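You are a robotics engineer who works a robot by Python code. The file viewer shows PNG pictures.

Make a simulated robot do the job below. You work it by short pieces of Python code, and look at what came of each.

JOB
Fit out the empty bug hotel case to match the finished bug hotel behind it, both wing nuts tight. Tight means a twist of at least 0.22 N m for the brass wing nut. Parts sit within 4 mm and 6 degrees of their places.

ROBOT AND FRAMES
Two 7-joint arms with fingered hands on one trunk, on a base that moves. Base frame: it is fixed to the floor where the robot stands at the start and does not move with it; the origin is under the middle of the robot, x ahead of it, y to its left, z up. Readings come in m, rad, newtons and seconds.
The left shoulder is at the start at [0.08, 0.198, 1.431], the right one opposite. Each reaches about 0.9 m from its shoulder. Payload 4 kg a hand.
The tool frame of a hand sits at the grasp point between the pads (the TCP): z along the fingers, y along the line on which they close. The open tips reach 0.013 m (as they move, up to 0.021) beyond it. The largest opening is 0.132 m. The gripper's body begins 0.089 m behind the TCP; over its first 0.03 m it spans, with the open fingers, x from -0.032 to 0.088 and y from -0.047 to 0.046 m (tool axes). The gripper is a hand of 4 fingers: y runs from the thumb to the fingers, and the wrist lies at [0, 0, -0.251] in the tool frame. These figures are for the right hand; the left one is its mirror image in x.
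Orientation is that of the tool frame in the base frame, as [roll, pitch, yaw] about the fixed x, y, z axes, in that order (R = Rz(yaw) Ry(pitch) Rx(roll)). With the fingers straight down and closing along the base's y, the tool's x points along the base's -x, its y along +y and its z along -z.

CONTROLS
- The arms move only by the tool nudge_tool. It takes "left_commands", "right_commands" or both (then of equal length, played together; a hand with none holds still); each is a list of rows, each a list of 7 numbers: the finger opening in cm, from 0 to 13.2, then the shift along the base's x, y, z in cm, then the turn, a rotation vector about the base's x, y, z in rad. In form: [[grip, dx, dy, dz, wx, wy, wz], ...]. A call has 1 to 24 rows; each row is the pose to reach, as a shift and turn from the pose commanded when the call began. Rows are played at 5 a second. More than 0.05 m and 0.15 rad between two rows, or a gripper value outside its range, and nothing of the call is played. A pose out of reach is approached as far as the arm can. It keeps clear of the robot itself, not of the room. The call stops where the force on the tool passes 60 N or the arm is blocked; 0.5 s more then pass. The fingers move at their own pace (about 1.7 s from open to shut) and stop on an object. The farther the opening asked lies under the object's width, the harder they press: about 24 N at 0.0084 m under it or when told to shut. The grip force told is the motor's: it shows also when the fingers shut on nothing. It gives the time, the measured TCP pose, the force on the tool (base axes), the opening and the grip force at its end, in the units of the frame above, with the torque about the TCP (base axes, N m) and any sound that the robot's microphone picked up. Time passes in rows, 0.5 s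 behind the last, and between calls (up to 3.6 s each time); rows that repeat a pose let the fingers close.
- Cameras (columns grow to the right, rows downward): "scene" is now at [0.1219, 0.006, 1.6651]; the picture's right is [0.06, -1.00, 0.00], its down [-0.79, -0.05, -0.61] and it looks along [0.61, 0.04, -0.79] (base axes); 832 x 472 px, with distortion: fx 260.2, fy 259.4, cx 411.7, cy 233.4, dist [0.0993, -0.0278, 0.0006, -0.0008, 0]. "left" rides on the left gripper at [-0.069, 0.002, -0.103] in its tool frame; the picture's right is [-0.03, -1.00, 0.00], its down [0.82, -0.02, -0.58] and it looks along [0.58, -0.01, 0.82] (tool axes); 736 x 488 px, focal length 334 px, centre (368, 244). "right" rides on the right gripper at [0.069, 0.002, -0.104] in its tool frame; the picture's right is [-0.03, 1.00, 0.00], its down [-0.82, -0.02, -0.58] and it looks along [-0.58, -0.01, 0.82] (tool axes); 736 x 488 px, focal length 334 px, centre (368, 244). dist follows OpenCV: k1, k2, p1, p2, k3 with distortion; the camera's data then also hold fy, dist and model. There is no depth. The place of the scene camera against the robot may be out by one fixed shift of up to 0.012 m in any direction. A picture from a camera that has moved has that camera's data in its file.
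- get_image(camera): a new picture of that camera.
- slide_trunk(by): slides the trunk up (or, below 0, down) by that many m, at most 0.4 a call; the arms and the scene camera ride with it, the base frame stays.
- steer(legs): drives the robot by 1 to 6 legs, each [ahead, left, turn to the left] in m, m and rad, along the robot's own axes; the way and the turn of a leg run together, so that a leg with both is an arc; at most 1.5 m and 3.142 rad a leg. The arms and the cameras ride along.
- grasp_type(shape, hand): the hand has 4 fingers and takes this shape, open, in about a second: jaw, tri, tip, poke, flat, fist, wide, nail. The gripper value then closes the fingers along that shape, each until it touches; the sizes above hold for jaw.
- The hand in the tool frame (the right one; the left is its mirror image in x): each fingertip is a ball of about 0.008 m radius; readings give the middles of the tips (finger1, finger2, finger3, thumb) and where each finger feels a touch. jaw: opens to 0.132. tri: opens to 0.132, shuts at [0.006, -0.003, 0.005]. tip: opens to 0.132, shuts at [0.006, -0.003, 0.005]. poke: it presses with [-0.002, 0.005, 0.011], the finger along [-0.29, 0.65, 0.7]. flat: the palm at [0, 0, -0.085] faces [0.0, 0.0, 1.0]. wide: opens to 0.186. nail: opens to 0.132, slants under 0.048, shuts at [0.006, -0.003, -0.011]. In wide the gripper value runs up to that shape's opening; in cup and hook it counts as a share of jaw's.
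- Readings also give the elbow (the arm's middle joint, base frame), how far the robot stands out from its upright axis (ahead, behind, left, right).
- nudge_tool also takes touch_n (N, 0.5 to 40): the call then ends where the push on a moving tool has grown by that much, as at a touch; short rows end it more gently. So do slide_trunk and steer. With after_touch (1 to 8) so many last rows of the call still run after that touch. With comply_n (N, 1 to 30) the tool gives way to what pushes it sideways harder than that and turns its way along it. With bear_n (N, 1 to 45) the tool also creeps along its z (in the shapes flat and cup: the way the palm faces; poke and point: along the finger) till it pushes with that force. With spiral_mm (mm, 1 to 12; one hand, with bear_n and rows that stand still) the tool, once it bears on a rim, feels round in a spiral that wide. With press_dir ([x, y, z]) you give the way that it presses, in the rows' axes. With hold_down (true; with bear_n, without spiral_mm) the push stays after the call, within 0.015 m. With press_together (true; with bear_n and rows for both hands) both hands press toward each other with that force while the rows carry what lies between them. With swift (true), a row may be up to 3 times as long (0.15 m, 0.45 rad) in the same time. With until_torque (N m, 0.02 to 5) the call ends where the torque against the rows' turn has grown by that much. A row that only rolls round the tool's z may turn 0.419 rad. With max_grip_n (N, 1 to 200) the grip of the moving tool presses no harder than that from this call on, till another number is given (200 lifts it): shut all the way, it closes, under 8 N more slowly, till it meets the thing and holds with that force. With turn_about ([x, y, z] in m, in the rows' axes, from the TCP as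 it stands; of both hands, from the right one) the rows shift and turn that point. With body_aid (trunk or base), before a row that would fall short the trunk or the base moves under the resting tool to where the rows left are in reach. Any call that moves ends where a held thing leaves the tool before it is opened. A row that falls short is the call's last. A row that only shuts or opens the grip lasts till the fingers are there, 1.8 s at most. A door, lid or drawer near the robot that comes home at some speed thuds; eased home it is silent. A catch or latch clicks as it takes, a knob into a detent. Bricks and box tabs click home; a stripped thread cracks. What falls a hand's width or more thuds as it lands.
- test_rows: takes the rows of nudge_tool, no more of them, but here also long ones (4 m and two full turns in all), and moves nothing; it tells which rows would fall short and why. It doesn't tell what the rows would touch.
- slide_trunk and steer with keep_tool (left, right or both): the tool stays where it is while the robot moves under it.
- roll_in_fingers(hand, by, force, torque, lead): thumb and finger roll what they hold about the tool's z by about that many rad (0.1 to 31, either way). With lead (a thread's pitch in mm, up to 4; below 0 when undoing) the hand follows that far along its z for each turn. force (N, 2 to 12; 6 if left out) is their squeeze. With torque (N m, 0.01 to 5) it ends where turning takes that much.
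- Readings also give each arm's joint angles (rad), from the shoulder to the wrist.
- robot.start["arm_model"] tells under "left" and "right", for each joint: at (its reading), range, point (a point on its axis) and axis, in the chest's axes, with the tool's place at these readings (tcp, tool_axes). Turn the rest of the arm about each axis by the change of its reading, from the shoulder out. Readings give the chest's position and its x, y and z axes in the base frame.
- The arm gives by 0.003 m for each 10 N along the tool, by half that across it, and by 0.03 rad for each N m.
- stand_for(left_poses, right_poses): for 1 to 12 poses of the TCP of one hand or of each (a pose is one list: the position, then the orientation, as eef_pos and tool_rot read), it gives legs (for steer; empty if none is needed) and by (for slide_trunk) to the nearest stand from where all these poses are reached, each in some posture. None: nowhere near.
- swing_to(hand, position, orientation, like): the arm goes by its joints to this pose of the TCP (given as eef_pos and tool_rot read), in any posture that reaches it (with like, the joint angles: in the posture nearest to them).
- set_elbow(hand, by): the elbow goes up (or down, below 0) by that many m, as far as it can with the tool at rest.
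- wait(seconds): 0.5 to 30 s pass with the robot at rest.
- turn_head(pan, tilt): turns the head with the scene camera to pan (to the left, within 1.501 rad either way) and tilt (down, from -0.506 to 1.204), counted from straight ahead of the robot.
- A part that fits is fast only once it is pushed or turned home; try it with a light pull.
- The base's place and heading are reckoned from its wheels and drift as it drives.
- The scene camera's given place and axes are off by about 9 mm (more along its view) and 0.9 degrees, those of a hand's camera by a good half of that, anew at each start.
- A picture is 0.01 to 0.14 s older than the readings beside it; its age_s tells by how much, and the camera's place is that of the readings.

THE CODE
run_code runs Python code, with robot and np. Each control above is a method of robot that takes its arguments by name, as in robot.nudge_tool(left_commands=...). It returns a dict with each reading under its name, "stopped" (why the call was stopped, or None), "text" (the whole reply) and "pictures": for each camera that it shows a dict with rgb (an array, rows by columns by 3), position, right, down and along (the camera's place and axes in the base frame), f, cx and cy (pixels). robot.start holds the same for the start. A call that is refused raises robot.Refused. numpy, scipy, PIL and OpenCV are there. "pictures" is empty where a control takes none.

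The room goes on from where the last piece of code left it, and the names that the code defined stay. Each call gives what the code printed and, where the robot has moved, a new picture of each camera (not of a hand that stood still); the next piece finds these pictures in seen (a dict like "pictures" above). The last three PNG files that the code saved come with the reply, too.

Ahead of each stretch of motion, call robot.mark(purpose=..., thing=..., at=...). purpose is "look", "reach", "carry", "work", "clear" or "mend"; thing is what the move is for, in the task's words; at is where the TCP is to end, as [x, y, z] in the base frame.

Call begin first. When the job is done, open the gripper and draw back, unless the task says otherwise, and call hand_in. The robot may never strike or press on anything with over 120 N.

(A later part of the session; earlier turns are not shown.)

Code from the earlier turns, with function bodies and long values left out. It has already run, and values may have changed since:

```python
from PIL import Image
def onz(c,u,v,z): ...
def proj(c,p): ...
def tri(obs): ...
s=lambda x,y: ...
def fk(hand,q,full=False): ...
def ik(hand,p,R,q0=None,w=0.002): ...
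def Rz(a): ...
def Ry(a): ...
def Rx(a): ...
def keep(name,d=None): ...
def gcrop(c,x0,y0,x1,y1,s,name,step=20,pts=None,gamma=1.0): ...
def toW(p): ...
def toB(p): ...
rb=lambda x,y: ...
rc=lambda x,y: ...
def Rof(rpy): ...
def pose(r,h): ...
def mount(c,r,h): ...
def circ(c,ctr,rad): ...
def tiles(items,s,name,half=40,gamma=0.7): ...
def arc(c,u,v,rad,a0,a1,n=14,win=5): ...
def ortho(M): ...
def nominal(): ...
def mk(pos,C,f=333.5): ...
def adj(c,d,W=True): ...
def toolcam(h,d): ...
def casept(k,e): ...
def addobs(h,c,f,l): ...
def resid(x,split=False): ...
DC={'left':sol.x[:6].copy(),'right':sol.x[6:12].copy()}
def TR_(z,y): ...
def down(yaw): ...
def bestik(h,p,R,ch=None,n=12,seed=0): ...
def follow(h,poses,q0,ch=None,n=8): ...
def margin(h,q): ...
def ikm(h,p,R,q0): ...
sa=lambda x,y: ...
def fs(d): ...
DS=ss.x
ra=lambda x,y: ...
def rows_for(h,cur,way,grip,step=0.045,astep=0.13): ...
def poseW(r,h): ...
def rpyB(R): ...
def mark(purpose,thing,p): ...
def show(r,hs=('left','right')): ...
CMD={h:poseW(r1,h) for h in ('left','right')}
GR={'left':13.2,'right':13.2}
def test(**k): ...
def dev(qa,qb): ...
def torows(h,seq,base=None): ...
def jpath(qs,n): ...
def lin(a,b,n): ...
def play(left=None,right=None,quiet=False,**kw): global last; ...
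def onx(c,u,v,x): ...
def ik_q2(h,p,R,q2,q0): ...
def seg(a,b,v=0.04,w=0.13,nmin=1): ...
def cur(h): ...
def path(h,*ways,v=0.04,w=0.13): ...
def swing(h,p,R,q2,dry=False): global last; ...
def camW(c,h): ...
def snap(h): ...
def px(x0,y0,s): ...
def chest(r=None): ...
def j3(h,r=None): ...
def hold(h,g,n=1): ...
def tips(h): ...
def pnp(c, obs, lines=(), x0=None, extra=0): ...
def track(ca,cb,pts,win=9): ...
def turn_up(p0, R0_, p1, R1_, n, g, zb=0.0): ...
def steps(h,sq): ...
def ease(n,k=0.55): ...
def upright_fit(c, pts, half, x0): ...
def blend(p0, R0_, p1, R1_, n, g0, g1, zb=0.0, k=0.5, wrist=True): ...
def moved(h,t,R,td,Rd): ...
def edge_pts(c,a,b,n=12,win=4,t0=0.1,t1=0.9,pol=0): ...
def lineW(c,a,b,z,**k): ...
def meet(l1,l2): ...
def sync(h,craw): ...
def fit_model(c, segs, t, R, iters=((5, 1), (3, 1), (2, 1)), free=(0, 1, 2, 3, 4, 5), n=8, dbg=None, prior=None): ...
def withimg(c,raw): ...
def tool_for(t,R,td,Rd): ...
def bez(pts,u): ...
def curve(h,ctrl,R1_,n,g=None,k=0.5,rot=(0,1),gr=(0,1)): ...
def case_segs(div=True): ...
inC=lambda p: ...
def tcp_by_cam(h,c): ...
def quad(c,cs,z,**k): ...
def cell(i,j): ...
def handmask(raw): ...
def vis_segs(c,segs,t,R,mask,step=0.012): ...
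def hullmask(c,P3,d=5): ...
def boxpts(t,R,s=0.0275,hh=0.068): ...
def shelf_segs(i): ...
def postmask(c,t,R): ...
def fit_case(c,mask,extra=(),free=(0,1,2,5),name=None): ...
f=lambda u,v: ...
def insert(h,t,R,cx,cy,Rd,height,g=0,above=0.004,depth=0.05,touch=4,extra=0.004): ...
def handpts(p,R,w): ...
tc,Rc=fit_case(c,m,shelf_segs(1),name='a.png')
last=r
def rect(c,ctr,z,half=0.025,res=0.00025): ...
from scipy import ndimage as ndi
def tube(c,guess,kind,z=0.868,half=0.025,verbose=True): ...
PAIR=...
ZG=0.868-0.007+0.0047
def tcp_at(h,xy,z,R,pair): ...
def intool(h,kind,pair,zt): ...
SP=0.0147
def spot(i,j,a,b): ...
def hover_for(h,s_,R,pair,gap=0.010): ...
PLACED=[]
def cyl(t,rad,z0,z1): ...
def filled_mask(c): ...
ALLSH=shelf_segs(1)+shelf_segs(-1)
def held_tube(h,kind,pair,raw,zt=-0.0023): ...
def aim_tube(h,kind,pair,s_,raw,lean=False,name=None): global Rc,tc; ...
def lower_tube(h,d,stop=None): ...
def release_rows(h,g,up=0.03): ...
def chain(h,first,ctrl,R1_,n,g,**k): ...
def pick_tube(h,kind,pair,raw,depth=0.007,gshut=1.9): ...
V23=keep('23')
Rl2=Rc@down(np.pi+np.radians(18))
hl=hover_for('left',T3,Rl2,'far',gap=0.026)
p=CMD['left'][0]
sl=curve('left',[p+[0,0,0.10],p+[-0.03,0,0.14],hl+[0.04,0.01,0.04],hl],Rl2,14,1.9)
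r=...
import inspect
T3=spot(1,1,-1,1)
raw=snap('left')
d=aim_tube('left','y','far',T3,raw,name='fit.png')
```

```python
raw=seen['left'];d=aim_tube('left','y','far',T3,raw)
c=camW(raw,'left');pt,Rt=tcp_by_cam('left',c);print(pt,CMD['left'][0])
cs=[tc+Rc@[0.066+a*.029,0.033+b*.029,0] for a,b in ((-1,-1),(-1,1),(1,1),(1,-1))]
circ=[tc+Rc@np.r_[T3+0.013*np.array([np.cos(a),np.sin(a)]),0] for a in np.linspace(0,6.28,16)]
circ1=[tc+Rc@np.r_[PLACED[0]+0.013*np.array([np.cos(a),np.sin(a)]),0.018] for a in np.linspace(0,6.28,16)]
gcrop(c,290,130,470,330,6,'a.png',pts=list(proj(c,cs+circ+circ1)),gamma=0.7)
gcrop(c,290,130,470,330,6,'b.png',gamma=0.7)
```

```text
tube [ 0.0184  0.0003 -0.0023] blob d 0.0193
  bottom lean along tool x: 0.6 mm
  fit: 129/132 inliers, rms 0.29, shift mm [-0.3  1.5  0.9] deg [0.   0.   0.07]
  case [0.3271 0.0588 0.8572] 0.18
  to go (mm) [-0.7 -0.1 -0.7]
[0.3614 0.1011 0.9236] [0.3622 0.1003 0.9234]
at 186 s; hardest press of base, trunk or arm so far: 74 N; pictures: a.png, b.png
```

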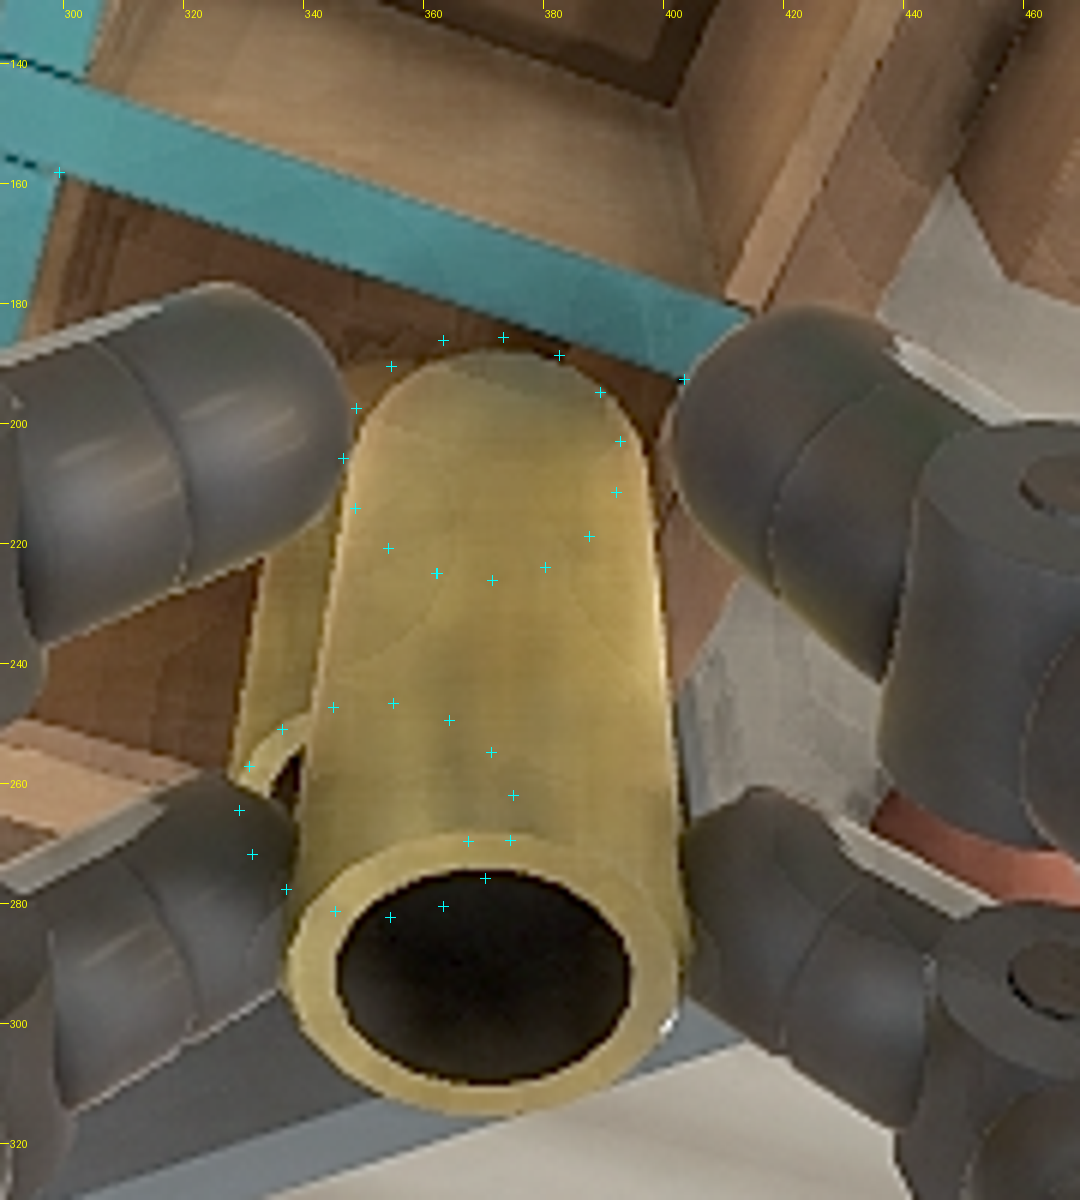

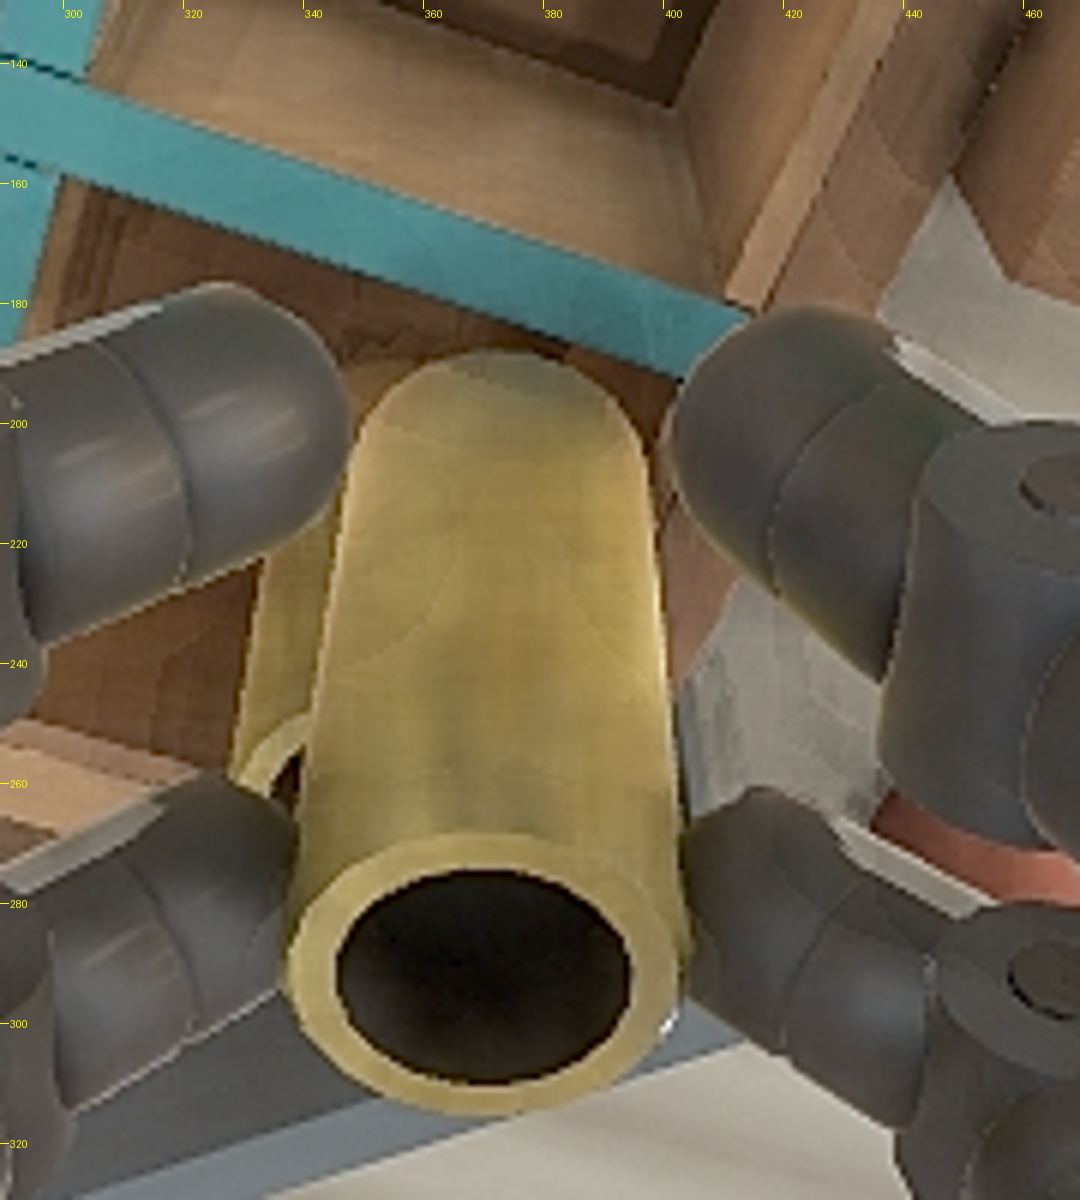

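```python
from scipy.optimize import least_squares
def foot(ct,top,name=None,r=0.013,L=0.068):
    sg=np.sign(ct['position'][0]);b=top+[0,0,L];img=ndi.gaussian_filter(ct['rgb'].astype(float),(0.6,0.6,0))
    for win in (7,3):
        P=[];U=[]
        for a in np.radians(np.linspace(-80,80,21)):
            n3=np.array([sg*np.cos(a),np.sin(a),0]);u0,u1=proj(ct,[b+r*n3,b+(r+.001)*n3]);t0,t1=proj(ct,[b+r*n3,b+r*n3+.001*np.array([-sg*np.sin(a),np.cos(a),0])]);t=(t1-t0)/np.linalg.norm(t1-t0);n=np.array([-t[1],t[0]]);n*=np.sign(n@(u1-u0))
            s=np.arange(-win,win+.01,.25);v=np.stack([ndi.map_coordinates(img[...,k],[u0[1]+s*n[1],u0[0]+s*n[0]],order=1) for k in range(3)],1)
            g=np.linalg.norm(v[4:]-v[:-4],axis=1);k=g.argmax();u=u0+s[k+2]*n;U.append(u);P.append(onz(ct,*u,b[2])[:2])
        P=np.array(P);f=least_squares(lambda x:(np.linalg.norm(P-x,axis=1)-r)*1000,b[:2],loss='cauchy',f_scale=0.3);b=np.r_[f.x,b[2]]
    print('  foot lean mm',((b-top)[:2]*1000).round(1),'inliers',(abs(f.fun)<0.5).sum())
    if name:
        u=proj(ct,[b])[0].astype(int);gcrop(ct,max(u[0]-60,0),max(u[1]-50,0),u[0]+60,u[1]+130,5,name,pts=U,gamma=0.7)
    return b
def aim_tube(h,kind,pair,s_,raw,name=None,dbg='foot.png'):
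    global tc,Rc
    ct=withimg(toolcam(h,DC[h]),raw);top=tube(ct,PAIR[h][pair],kind,z=-0.0023,half=0.02);bt=foot(ct,top,dbg)
    c=camW(raw,h);pt,Rt=tcp_by_cam(h,c);t=pt+Rt@top;b=pt+Rt@bt
    tc,Rc=fit_case(c,handmask(c)|hullmask(c,cyl(t,.0135,t[2],b[2]))|filled_mask(c),ALLSH,name=name)
    d=tc+Rc@np.r_[s_,0]-b;print('  to go (mm)',(d*1000).round(1),' top to go',((tc+Rc@np.r_[s_,0]-t)[:2]*1000).round(1));return d
d=aim_tube('left','y','far',T3,seen['left'])
```

```text
  tube [ 0.0184  0.0003 -0.0023] blob d 0.0193
  foot lean mm [ 0.2 -1.3] inliers 18
  fit: 123/126 inliers, rms 0.29, shift mm [0. 0. 0.] deg [ 0.    0.   -0.01]
  case [0.3271 0.0588 0.8572] 0.17
  to go (mm) [-0.5 -1.4 -0.7]  top to go [-0.7  0. ]
at 186 s; hardest press of base, trunk or arm so far: 74 N; pictures: foot.png
```

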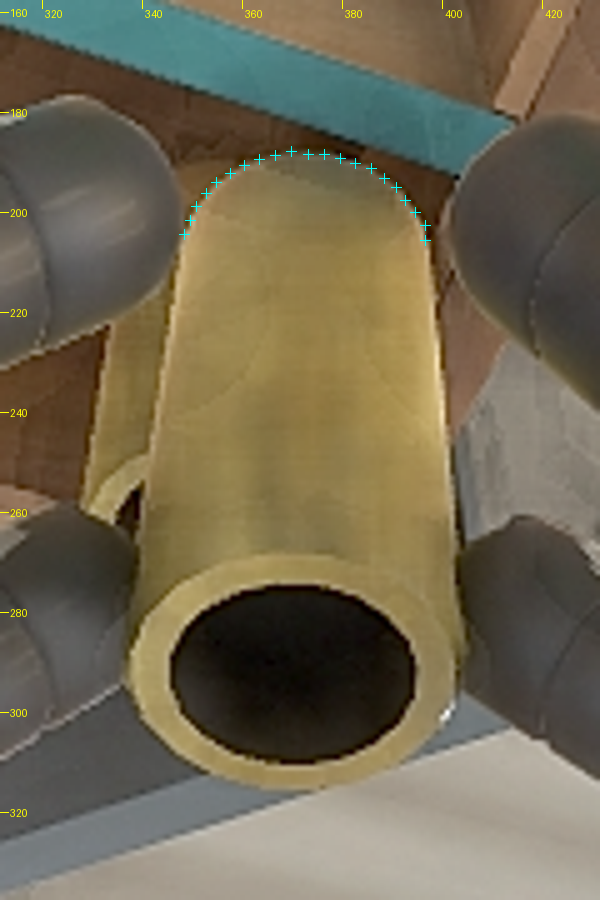

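```python
p0,R=CMD['left'];g=1.9;p=p0+[-0.0003,-0.0021,0.001];mark('carry','bamboo tube',p-[0,0,0.051])
sq=[(p,R,g)];sq+=lin(sq[-1],(p-[0,0.0,0.046],R,g),6);sq+=lin(sq[-1],(p-[0,0,0.0555],R,g),3)
r=play(left=sq,touch_n=2.5);CMD['left']=(CMD['left'][0],R);print(p0[2]-poseW(r,'left')[0][2])
```

```text
left off mm [ 0.7 -0.1  4.9] mrad [3.4 1.1 3.8]
t 189.5 stopped: stopped in row 10 (left hand): the force on the tool changed by as much as was asked; the commanded pose now lies on the row's line, as far along as the tool got chest [-0.0239  0.0014  1.3615]
  left [0.3626 0.0981 0.8738] z [-0.001  0.003 -1.   ] y [ 0.316 -0.949 -0.004] w 0.0195 gf 0.0 F [ 0.2 -0.4  0.7] T [-0.04 -0.01 -0.03] q [-0.32 -0.38  0.69  1.6   2.18  2.47  1.25]
  > left_touch: [-, [0.0189, 0.0128, 0.0054], [0.0172, -0.0145, 0.0064], -]
  > right_touch: [[0.0183, 0.0132, 0.0044], -, -, [0.0193, -0.0125, 0.0066]]
  > left joints allow a turn about the tool's z of: [4.538, -1.92]
  > hardest press of base, trunk or arm so far: 74 N
  > stops so far: 2
  > stopped in row 10 (left hand): the force on the tool changed by as much as was asked; the commanded pose now lies on the row's line, as far along as the tool got
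0.04959999999999998
at 189 s; hardest press of base, trunk or arm so far: 74 N; pictures: scene, left
```

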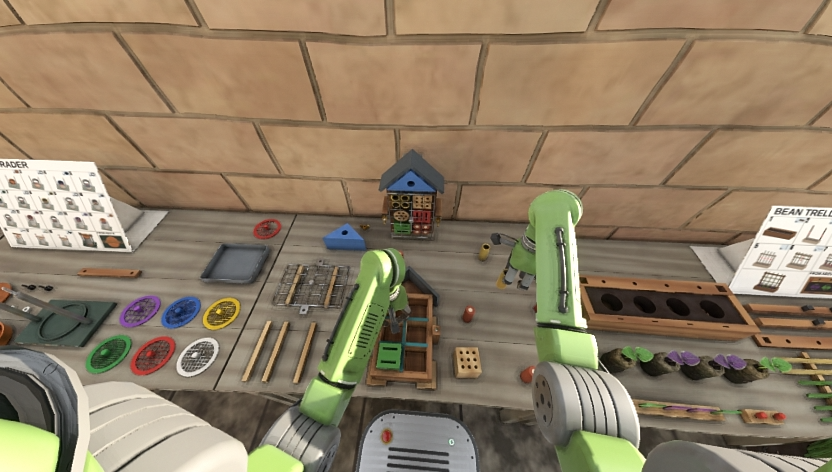

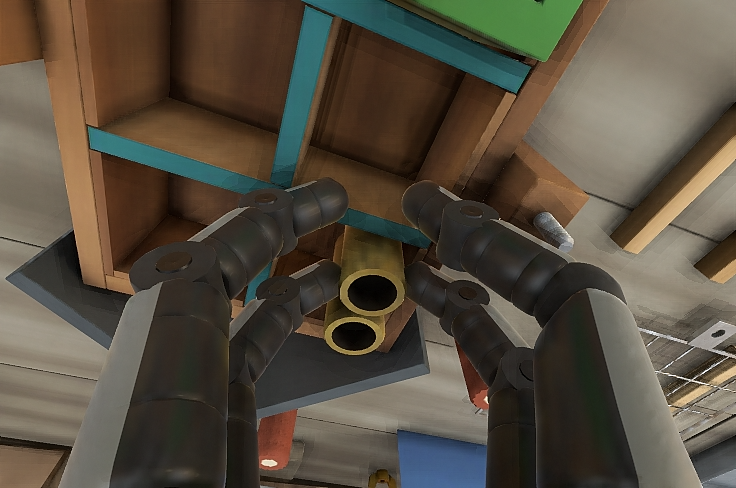

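```python
c=camW(seen['left'],'left');gcrop(c,220,280,520,488,4,'a.png',gamma=0.7)
for u in [(428,372),(420,345),(415,320),(257,417)]: print(u,onz(c,*u,0.877))
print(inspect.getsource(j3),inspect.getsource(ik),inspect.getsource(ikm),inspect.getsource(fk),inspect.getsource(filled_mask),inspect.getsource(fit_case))
```

```text
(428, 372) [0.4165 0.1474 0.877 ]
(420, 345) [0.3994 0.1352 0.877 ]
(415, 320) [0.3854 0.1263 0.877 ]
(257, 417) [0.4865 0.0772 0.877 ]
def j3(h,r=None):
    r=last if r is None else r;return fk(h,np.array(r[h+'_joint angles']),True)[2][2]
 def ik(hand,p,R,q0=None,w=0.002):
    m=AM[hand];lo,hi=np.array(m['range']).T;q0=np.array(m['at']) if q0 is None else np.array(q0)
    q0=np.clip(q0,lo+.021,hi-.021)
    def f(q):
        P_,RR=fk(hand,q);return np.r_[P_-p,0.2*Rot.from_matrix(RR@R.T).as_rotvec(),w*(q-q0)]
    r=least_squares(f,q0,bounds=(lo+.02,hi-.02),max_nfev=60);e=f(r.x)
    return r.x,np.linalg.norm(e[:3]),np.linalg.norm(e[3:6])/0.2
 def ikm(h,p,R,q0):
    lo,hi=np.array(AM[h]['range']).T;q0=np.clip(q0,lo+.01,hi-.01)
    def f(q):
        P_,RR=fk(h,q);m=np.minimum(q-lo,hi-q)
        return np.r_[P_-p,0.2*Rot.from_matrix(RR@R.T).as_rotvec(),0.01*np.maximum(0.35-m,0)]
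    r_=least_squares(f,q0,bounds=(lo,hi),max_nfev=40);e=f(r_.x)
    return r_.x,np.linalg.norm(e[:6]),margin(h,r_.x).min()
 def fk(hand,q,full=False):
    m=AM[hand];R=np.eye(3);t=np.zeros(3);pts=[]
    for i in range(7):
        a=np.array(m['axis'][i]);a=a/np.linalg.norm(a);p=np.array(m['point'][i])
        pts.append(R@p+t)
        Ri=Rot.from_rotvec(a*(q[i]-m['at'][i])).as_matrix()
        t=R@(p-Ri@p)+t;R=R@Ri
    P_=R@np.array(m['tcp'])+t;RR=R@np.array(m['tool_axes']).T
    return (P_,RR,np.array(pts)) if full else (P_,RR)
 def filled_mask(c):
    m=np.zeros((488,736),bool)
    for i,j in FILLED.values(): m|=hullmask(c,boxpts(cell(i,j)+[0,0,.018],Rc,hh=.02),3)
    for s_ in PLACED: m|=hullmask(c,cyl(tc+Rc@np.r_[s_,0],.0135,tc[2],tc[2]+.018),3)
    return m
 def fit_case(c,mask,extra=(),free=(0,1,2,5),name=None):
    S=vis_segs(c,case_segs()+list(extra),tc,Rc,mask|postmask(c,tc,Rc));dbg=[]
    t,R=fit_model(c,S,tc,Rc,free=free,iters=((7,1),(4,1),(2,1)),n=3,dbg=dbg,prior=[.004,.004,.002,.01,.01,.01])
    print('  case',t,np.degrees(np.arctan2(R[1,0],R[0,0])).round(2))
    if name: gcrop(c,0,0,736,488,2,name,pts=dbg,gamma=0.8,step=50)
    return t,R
at 189 s; hardest press of base, trunk or arm so far: 74 N; pictures: a.png
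```

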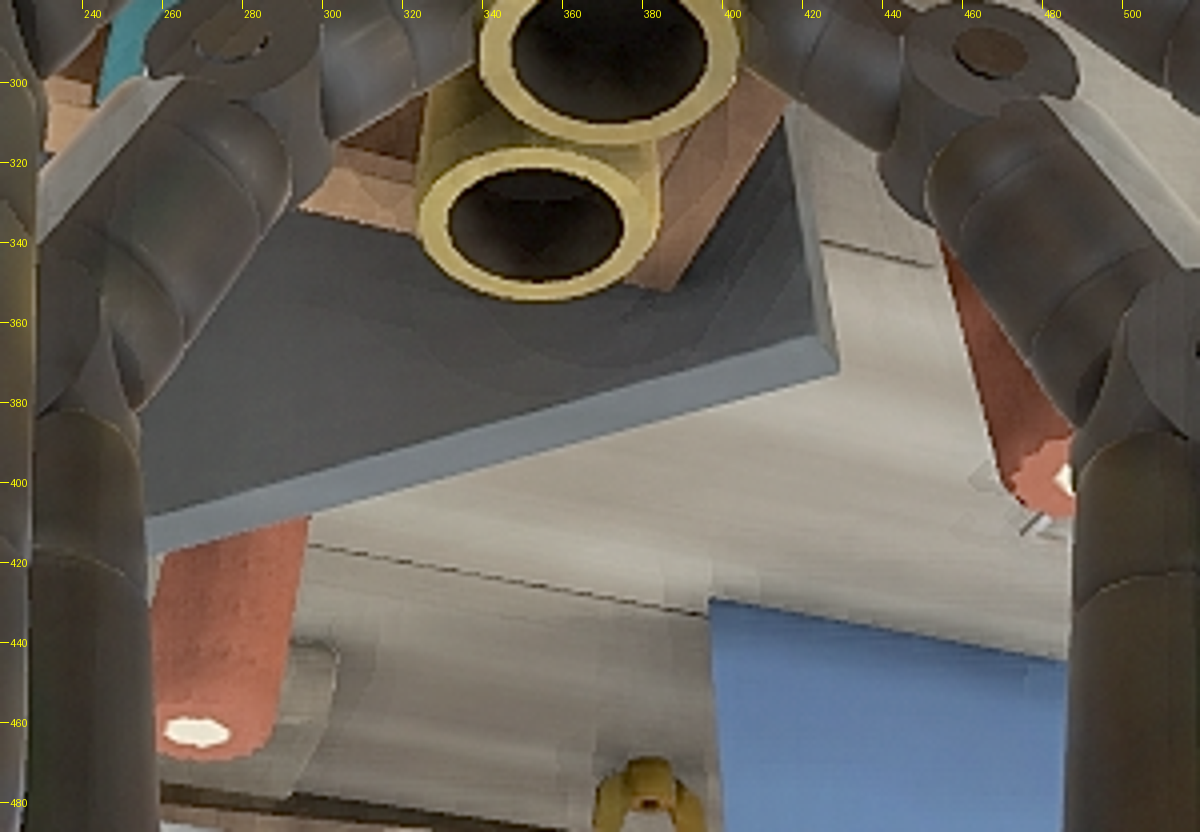

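```python
PLACED.append(T3)
R1=down(np.radians(186));p1=tcp_at('left',(0.440,0.203),ZG+0.029,R1,'cam')
first=release_rows('left',3.2,up=0.028);p=first[-1][0]
sq=chain('left',first,[p+[0,0,0.022],p1+[0,0,0.03],p1],R1,6,3.5)
print(steps('left',sq));mark('reach','red stem',p1)
r=play(left=sq)
```

```text
(np.float64(4.72), np.float64(0.05))
  left off mm [ 0.3  1.7 -0.5] mrad [5.1 4.6 7.3]
t 192.5 stopped: None chest [-0.0237  0.0018  1.3615]
  left [0.4582 0.2066 0.8942] z [-0.005  0.005 -1.   ] y [ 0.112 -0.994 -0.006] w 0.0358 gf 0.1 F [0.1 0.4 0.4] T [-0.   -0.01 -0.03] q [ 0.02 -0.14  0.78  1.27  2.19  2.45  0.72]
  > right_touch: [[0.0178, 0.0139, 0.0052], -, -, [0.0187, -0.0131, 0.0052]]
  > left joints allow a turn about the tool's z of: [4.014, -2.443]
  > hardest press of base, trunk or arm so far: 74 N
  > stops so far: 2
at 193 s; hardest press of base, trunk or arm so far: 74 N; pictures: scene, left
```

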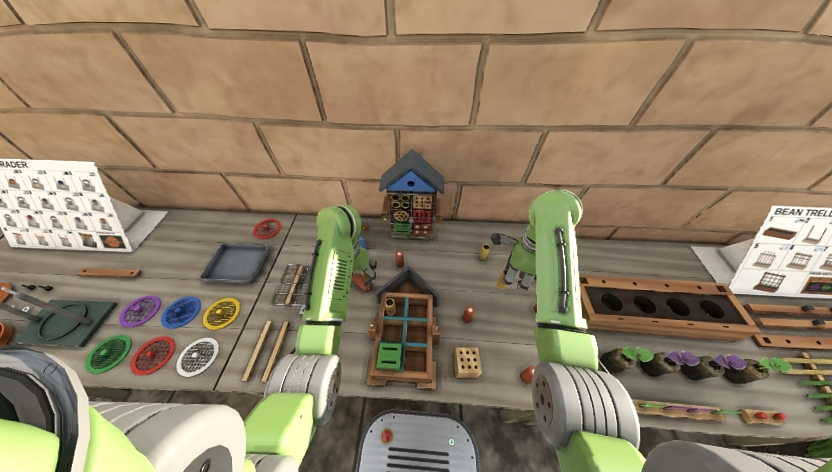

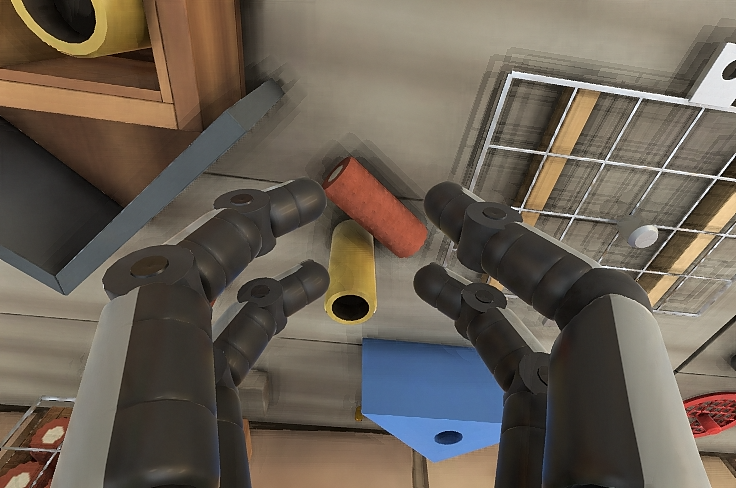

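```python
keep('mishap_r2');gcrop(seen['scene'],330,220,470,400,6,'a.png',gamma=0.8)
c=camW(seen['left'],'left');gcrop(c,0,0,480,340,3,'b.png',gamma=0.8)
print(r['text'])
print(np.array(torows('left',sq)).round(2) if False else [ (s_[0].round(3),round(float(s_[2]),2)) for s_ in sq])
```

```text
clock: 192.5
left_eef_pos: [0.7737, 0.3942, 0.8942]
left_tool_rot: [-3.136, 0.004, 0.4]
left_force: [0.0, 0.4, 0.4]
left_wrist_torque: [0.0, -0.01, -0.03]
left_gripper_width: 0.0358
left_gripper_force: 0.1
left_shape: jaw
left_fingertips: [[-0.0174, 0.0253, 0.0047], [0.0181, 0.0248, 0.0049], [0.0177, -0.0249, 0.0052], [-0.0179, -0.025, 0.0049]]
left_joint angles: [0.019, -0.145, 0.777, 1.271, 2.192, 2.449, 0.721]
left_elbow: [0.4882, 0.3047, 1.0818]
right_eef_pos: [0.8913, -0.0237, 0.9655]
right_tool_rot: [-3.138, 0.003, 1.508]
right_force: [0.0, 0.4, -0.4]
right_wrist_torque: [0.02, 0.03, 0.01]
right_gripper_width: 0.0202
right_gripper_force: 4.0
right_shape: tip
right_fingertips: [[0.018, 0.0198, 0.0058], [-0.0189, 0.012, 0.0038], [-0.0185, -0.0119, 0.0029], [0.0176, -0.0195, 0.0062]]
right_touch: [[0.0178, 0.0139, 0.0052], -, -, [0.0187, -0.0131, 0.0052]]
right_joint angles: [0.075, -0.368, 1.382, 0.909, 0.976, -2.489, 1.25]
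right_elbow: [0.598, -0.0853, 1.147]
left joints allow a turn about the tool's z of: [4.014, -2.443]
trunk travel left (down, up): [-0.771, 0.069]
robot x, y, heading: [0.3648, 0.0598, 0.28]
stands out: [0.547, 0.275, 0.275, 0.287]
chest position: [0.3698, 0.061, 1.3615]
chest axes: [[0.9597, 0.281, -0.002], [-0.281, 0.9597, 0.0001], [0.0019, 0.0005, 1.0]]
head pan, tilt: [0.063, 0.909]
hardest press of base, trunk or arm so far: 74 N
stops so far: 2
[(array([0.363, 0.098, 0.874]), 3.2), (array([0.363, 0.098, 0.877]), 3.2), (array([0.363, 0.098, 0.888]), 3.2), (array([0.363, 0.098, 0.902]), 3.2), (array([0.365, 0.101, 0.908]), 3.23), (array([0.379, 0.117, 0.915]), 3.28), (array([0.41 , 0.151, 0.918]), 3.35), (array([0.441, 0.186, 0.912]), 3.42), (array([0.455, 0.202, 0.903]), 3.47), (array([0.458, 0.205, 0.895]), 3.5)]
at 193 s; hardest press of base, trunk or arm so far: 74 N; pictures: a.png, b.png
```

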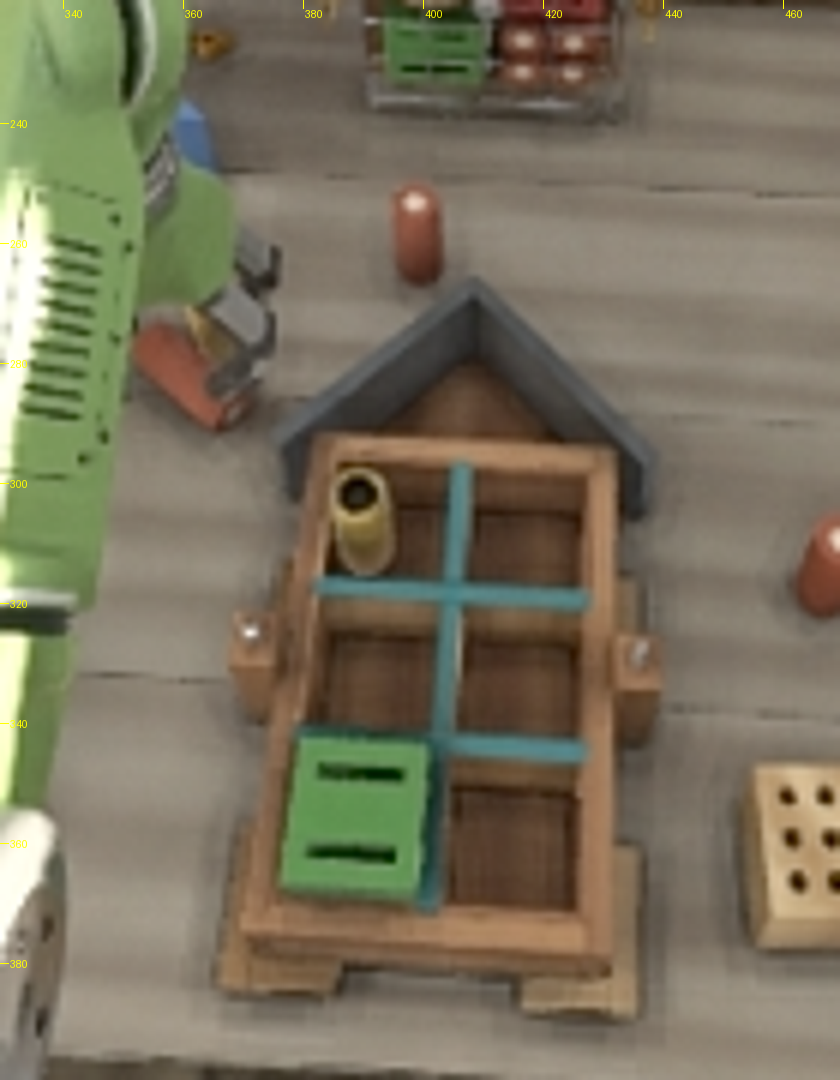

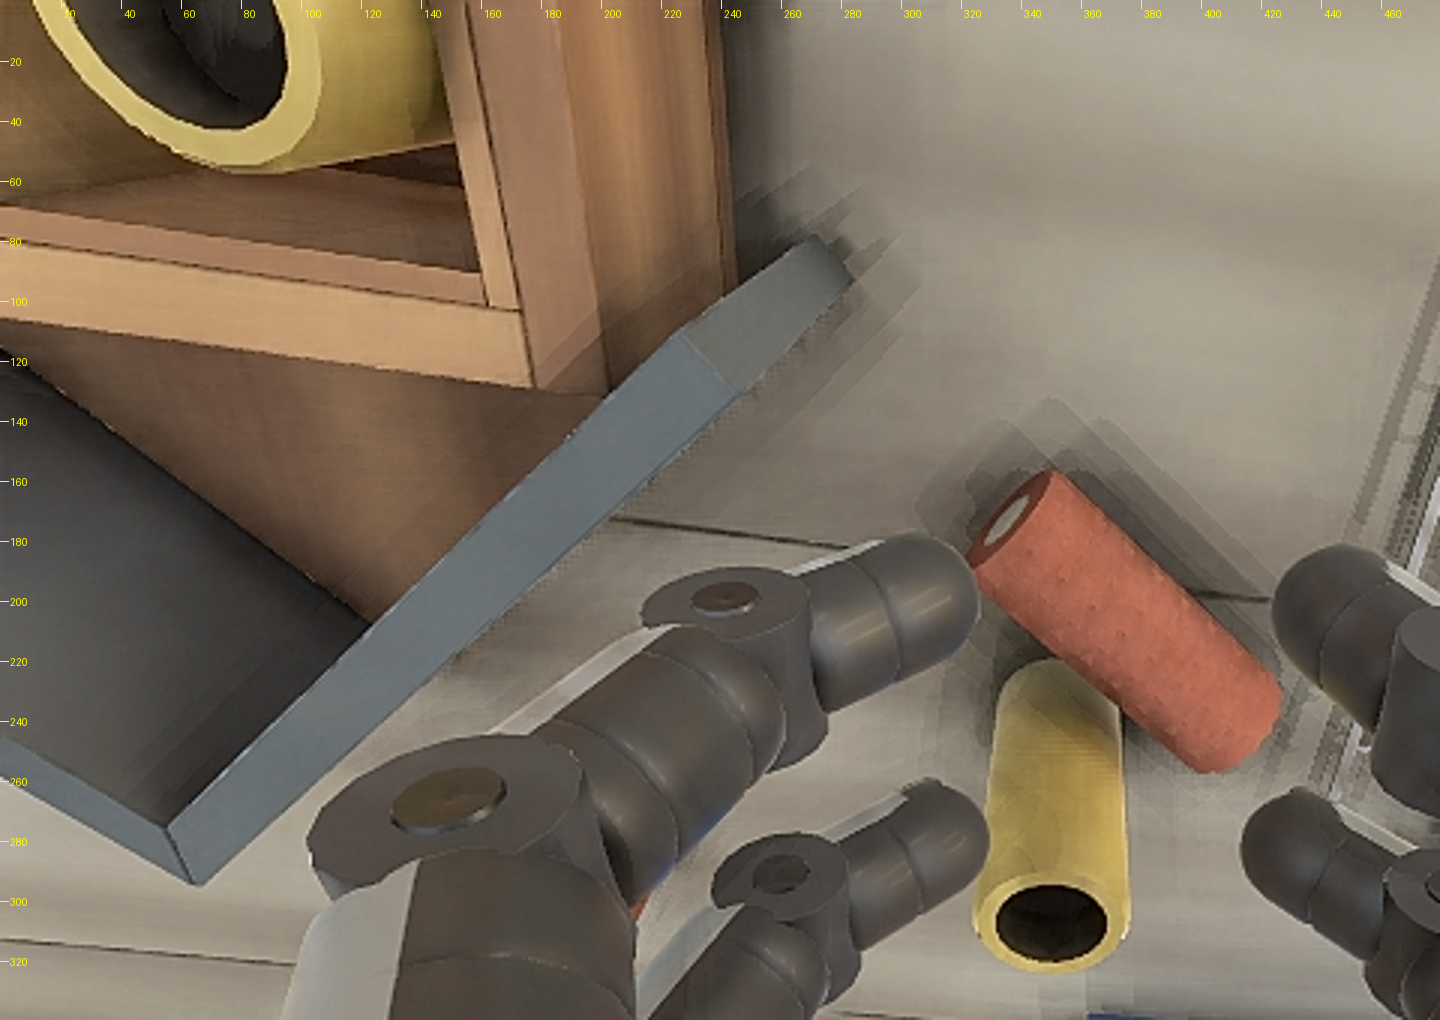

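```python
PLACED.pop();print(PLACED)
c=camW(seen['left'],'left')
def circ_fit(c,us,z,r):
    P=np.array([onz(c,*u,z)[:2] for u in us]);f=least_squares(lambda x:(np.linalg.norm(P-x,axis=1)-r)*1000,P.mean(0)+[-0.004,0]);return f.x,f.fun.round(2)
xy,e=circ_fit(c,[(11,0),(28,24),(50,45),(70,54),(88,54),(102,42),(106,24),(102,0)],tc[2]+.018,.013);print('T1 top',xy,e,'in case',(Rc.T@(np.r_[xy,tc[2]]-tc)*1000).round(1))
print('yellow',tube(c,onz(c,350,307,.868),'y'));print('foot near edge',onz(c,352,219,.8))
for u in [(336,173),(413,243)]: print('stem end',onz(c,*u,.8128))
cs=adj(camW(seen['scene'],'scene'),DS) if False else None
```

```text
[array([0.0807, 0.0477])]
T1 top [0.3968 0.1052] [-0.15 -0.51  0.12  0.26  0.17 -0.21 -0.36 -0.05] in case [69.8 46.2  0. ]
  tube [0.515  0.2019 0.868 ] blob d 0.0194
yellow [0.515  0.2019 0.868 ]
foot near edge [0.5015 0.1991 0.8   ]
stem end [0.4646 0.186  0.8128]
stem end [0.5065 0.2405 0.8128]
at 193 s; hardest press of base, trunk or arm so far: 74 N; pictures: none, as the robot has not moved
```

```python
raw=seen['left'];c=camW(raw,'left');pt,Rt=tcp_by_cam('left',c);zt=(poseW(last,'left')[0][2]+pt[2])/2-0.868
ct=withimg(toolcam('left',DC['left']),raw);o=tube(ct,onz(ct,350,307,zt),'y',z=zt,half=0.02)-PAIR['left']['far'];print(pt,zt,o)
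p0,R=CMD['left'];pm=poseW(last,'left')[0];p=np.r_[pm[:2]+(Rt@[o[0],o[1],0])[:2],p0[2]-(zt+0.007-0.0047)];print(p)
R1=down(np.radians(186));g=3.5
sq=[(np.r_[(p0[:2]+p[:2])/2,p0[2]],R1,g),(np.r_[p[:2],p0[2]-0.001],R1,g),(p+[0,0,0.019],R1,g),(p+[0,0,0.008],R1,g),(p,R1,g)]+[(p,R1,1.6)]*2
mark('mend','bamboo tube',p);r=play(left=sq,max_grip_n=10);print(r['left_fingertips'])
```

```text
tube [0.0564 0.0096 0.0261] blob d 0.0195
[0.4582 0.205  0.8941] 0.026135996597590694 [0.0384 0.0096 0.0261]
[0.4975 0.2013 0.8663]
  left off mm [-1.1  0.6  0.4] mrad [5.3 2.6 7.3]
t 196.1 stopped: None chest [-0.0237  0.0016  1.3616]
  left [0.4964 0.2019 0.8667] z [-0.003  0.005 -1.   ] y [ 0.112 -0.994 -0.006] w 0.0174 gf 0.2 F [-0.2 -0.1  1.6] T [ 0.01 -0.01  0.02] q [0.01 0.04 0.6  1.16 2.31 2.28 0.85]
  > left_mean force: [0.62, -0.35, 0.53]
  > left_touch: [-, [0.0177, 0.0141, 0.0059], [0.0183, -0.0131, 0.0058], -]
  > right_mean force: [0.03, -0.08, -0.04]
  > right_touch: [[0.018, 0.014, 0.0047], -, -, [0.0193, -0.0131, 0.0059]]
  > left joints allow a turn about the tool's z of: [4.014, -2.094]
  > hardest press of base, trunk or arm so far: 74 N
  > stops so far: 2
[[-0.0184, 0.0146, 0.0045], [0.0185, 0.0198, 0.0062], [0.0179, -0.0195, 0.0061], [-0.0178, -0.0158, 0.0042]]
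at 196 s; hardest press of base, trunk or arm so far: 74 N; pictures: scene, left
```

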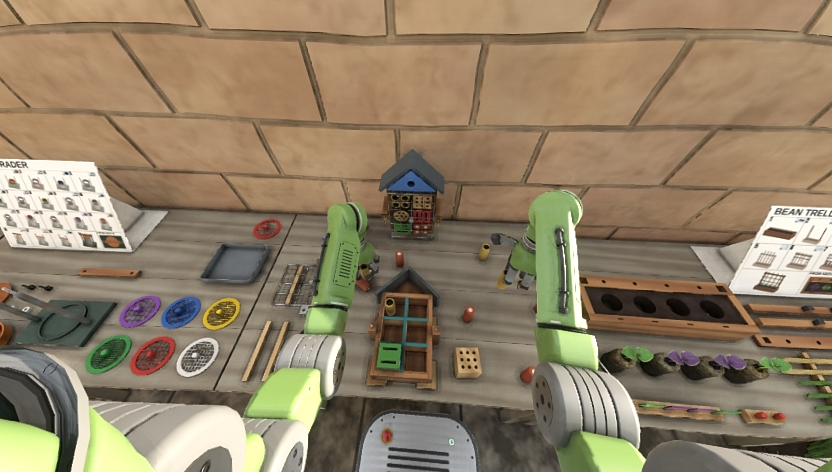

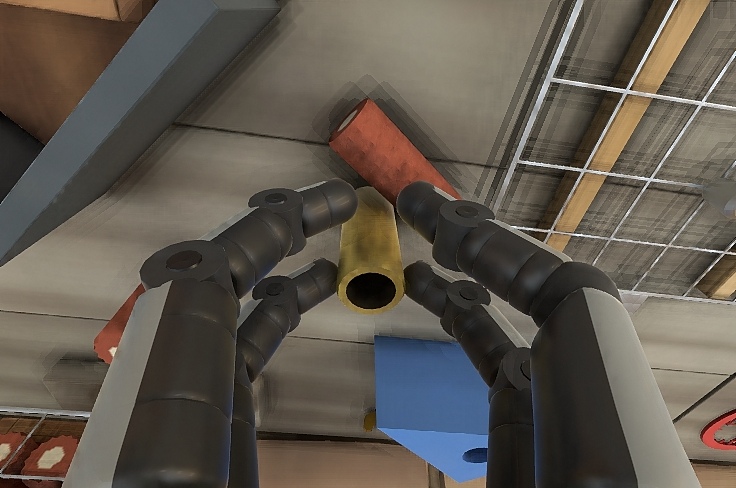

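```python
E=np.array([0.0520,0.0235]);R1=Rc@down(np.radians(198));p1=hover_for('left',E,R1,'far',gap=0.012);p0=CMD['left'][0]
sq=curve('left',[p0+[0,0,0.08],p0+[0,0,0.125],p1+[0.02,0.02,0.055],p1+[0,0,0.035],p1],R1,11,g=1.6)
for s_ in sq: print((s_[0]+s_[1]@[0.018,0,0.066]).round(3))
print(steps('left',sq))
```

```text
[0.515 0.203 0.819]
[0.514 0.202 0.84 ]
[0.509 0.198 0.864]
[0.495 0.186 0.888]
[0.47  0.163 0.904]
[0.437 0.134 0.91 ]
[0.408 0.108 0.906]
[0.39  0.092 0.897]
[0.382 0.085 0.886]
[0.38  0.083 0.877]
[0.379 0.082 0.869]
(np.float64(4.44), np.float64(0.029))
at 196 s; hardest press of base, trunk or arm so far: 74 N; pictures: none, as the robot has not moved
```

```python
p1=hover_for('left',E,R1,'far',gap=0.023)
sq=curve('left',[p0+[0,0,0.08],p0+[0,0,0.12],p1+[0.02,0.02,0.04],p1+[0,0,0.02],p1],R1,11,g=1.6)
mark('mend','bamboo tube',p1);r=play(left=sq)
d=aim_tube('left','y','far',E,seen['left'] if False else snap('left'),name='fit.png')
```

```text
left off mm [-1.2  0.1  0.4] mrad [5.6 0.8 1.8]
t 198.8 stopped: None chest [-0.0242  0.0014  1.3615]
  left [0.3607 0.0769 0.9463] z [-0.001  0.006 -1.   ] y [ 0.314 -0.95  -0.006] w 0.0172 gf 0.0 F [-0.2 -0.2 -0.2] T [0.01 0.01 0.02] q [-0.38 -0.47  1.02  1.5   1.85  2.85  0.98]
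  > left_touch: [-, [0.0179, 0.0142, 0.0062], [0.0192, -0.0135, 0.0055], -]
  > right_touch: [[0.0183, 0.0136, 0.0051], -, -, [0.0198, -0.0131, 0.0063]]
  > left joints allow a turn about the tool's z of: [4.363, -1.92]
  > hardest press of base, trunk or arm so far: 74 N
  > stops so far: 2
  tube [ 0.0172 -0.0002 -0.0023] blob d 0.0194
  foot lean mm [0.4 0.4] inliers 16
  fit: 117/126 inliers, rms 0.33, shift mm [-1.  -1.6 -1.3] deg [ 0.    0.   -0.09]
  case [0.3261 0.0572 0.8559] 0.08
  to go (mm) [  1.5  -0.9 -24.4]  top to go [ 1.8 -0.8]
at 199 s; hardest press of base, trunk or arm so far: 74 N; pictures: scene, left, foot.png, fit.png
```

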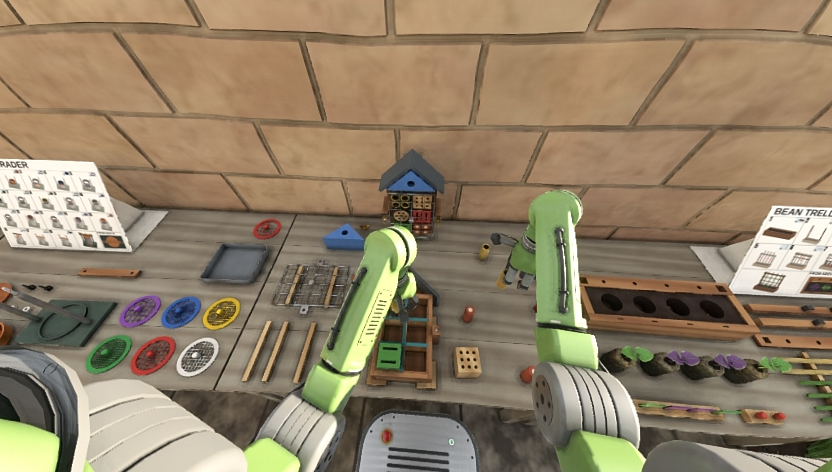

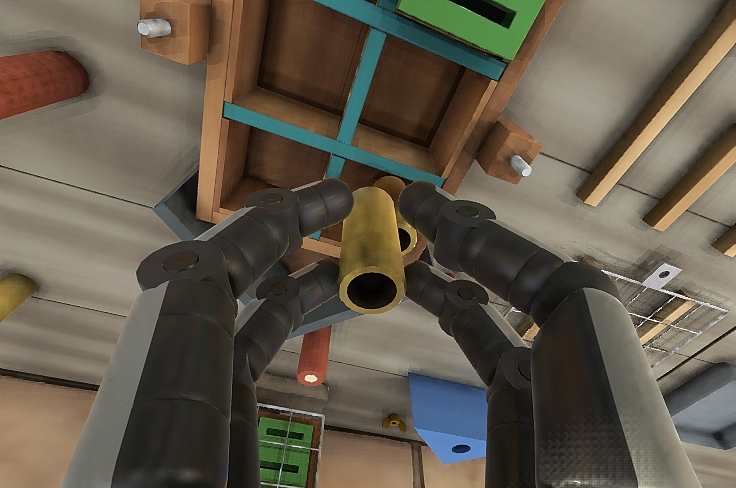

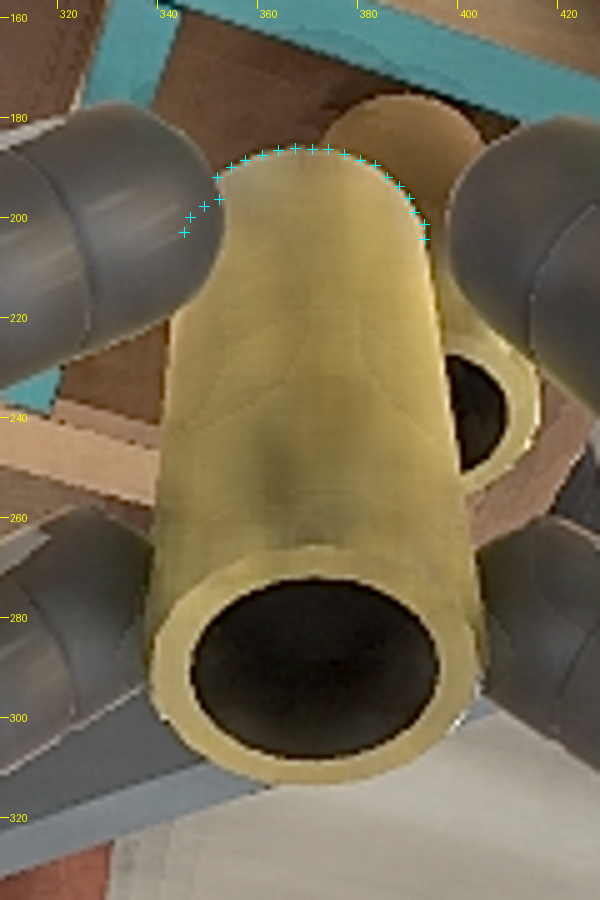

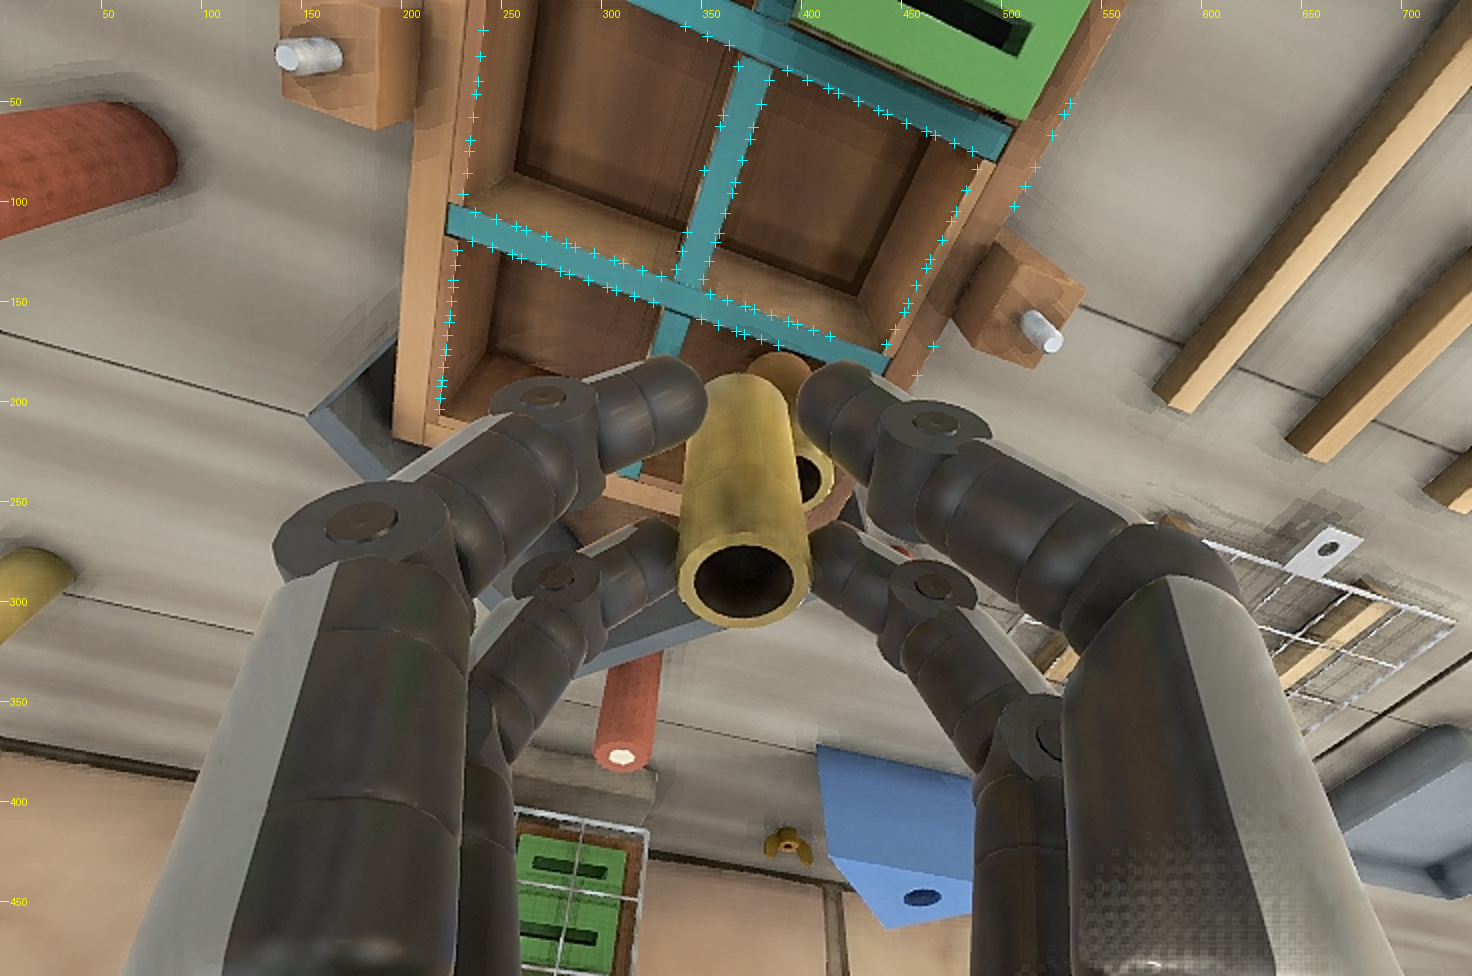

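```python
c=camW(seen['left'],'left');ft=onz(c,389,176,tc[2]-0.05);print('T1 foot centre',(Rc.T@(ft+Rz(np.radians(18))@[0.013,0,0]-tc)*1000).round(1))
p0,R=CMD['left'];g=1.6;pe=p0+d
def at(x,y,dep): return (pe+Rc@[x-E[0],y-E[1],-dep],R,g)
sq=[at(.0523,.023,-0.019),at(.0523,.023,-0.008),at(.0523,.023,0.003),at(.0523,.023,0.016),at(.0523,.025,0.028),at(.0523,.031,.031),at(.0523,.037,.032),at(.0525,.043,.033),at(.0545,.0468,.035),at(.0552,.0472,.038),at(.0518,.047,.042),at(.0515,.047,.047),at(.0515,.047,.051),at(.0515,.047,.055)]
mark('mend','bamboo tube',at(.0515,.047,.05)[0]);r=play(left=sq,touch_n=3);CMD['left']=(CMD['left'][0],R);print(Rc.T@(poseW(r,'left')[0]-pe)+np.r_[E,0])
```

```text
T1 foot centre [ 70.9  47.7 -50. ]
  left off mm [1.  1.  7.6] mrad [5.6 0.8 1.8]
t 203.4 stopped: stopped in row 14 (left hand): the force on the tool changed by as much as was asked; the commanded pose now lies on the row's line, as far along as the tool got chest [-0.0247  0.0007  1.365 ]
  left [0.3639 0.1005 0.8742] z [-0.001  0.006 -1.   ] y [ 0.314 -0.95  -0.006] w 0.0171 gf 0.1 F [ 0.8 -0.5  0.9] T [ 0.01 -0.01  0.01] q [-0.31 -0.34  0.62  1.64  2.16  2.48  1.23]
  > left_touch: [-, [0.0181, 0.0139, 0.0066], [0.0185, -0.0126, 0.0057], -]
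  > right_touch: [[0.0182, 0.0145, 0.0042], -, -, [0.0185, -0.013, 0.0065]]
  > left joints allow a turn about the tool's z of: [4.538, -1.92]
  > hardest press of base, trunk or arm so far: 74 N
  > stops so far: 2
  > stopped in row 14 (left hand): the force on the tool changed by as much as was asked; the commanded pose now lies on the row's line, as far along as the tool got
[ 0.0525  0.048  -0.0474]
at 203 s; hardest press of base, trunk or arm so far: 74 N; pictures: scene, left
```

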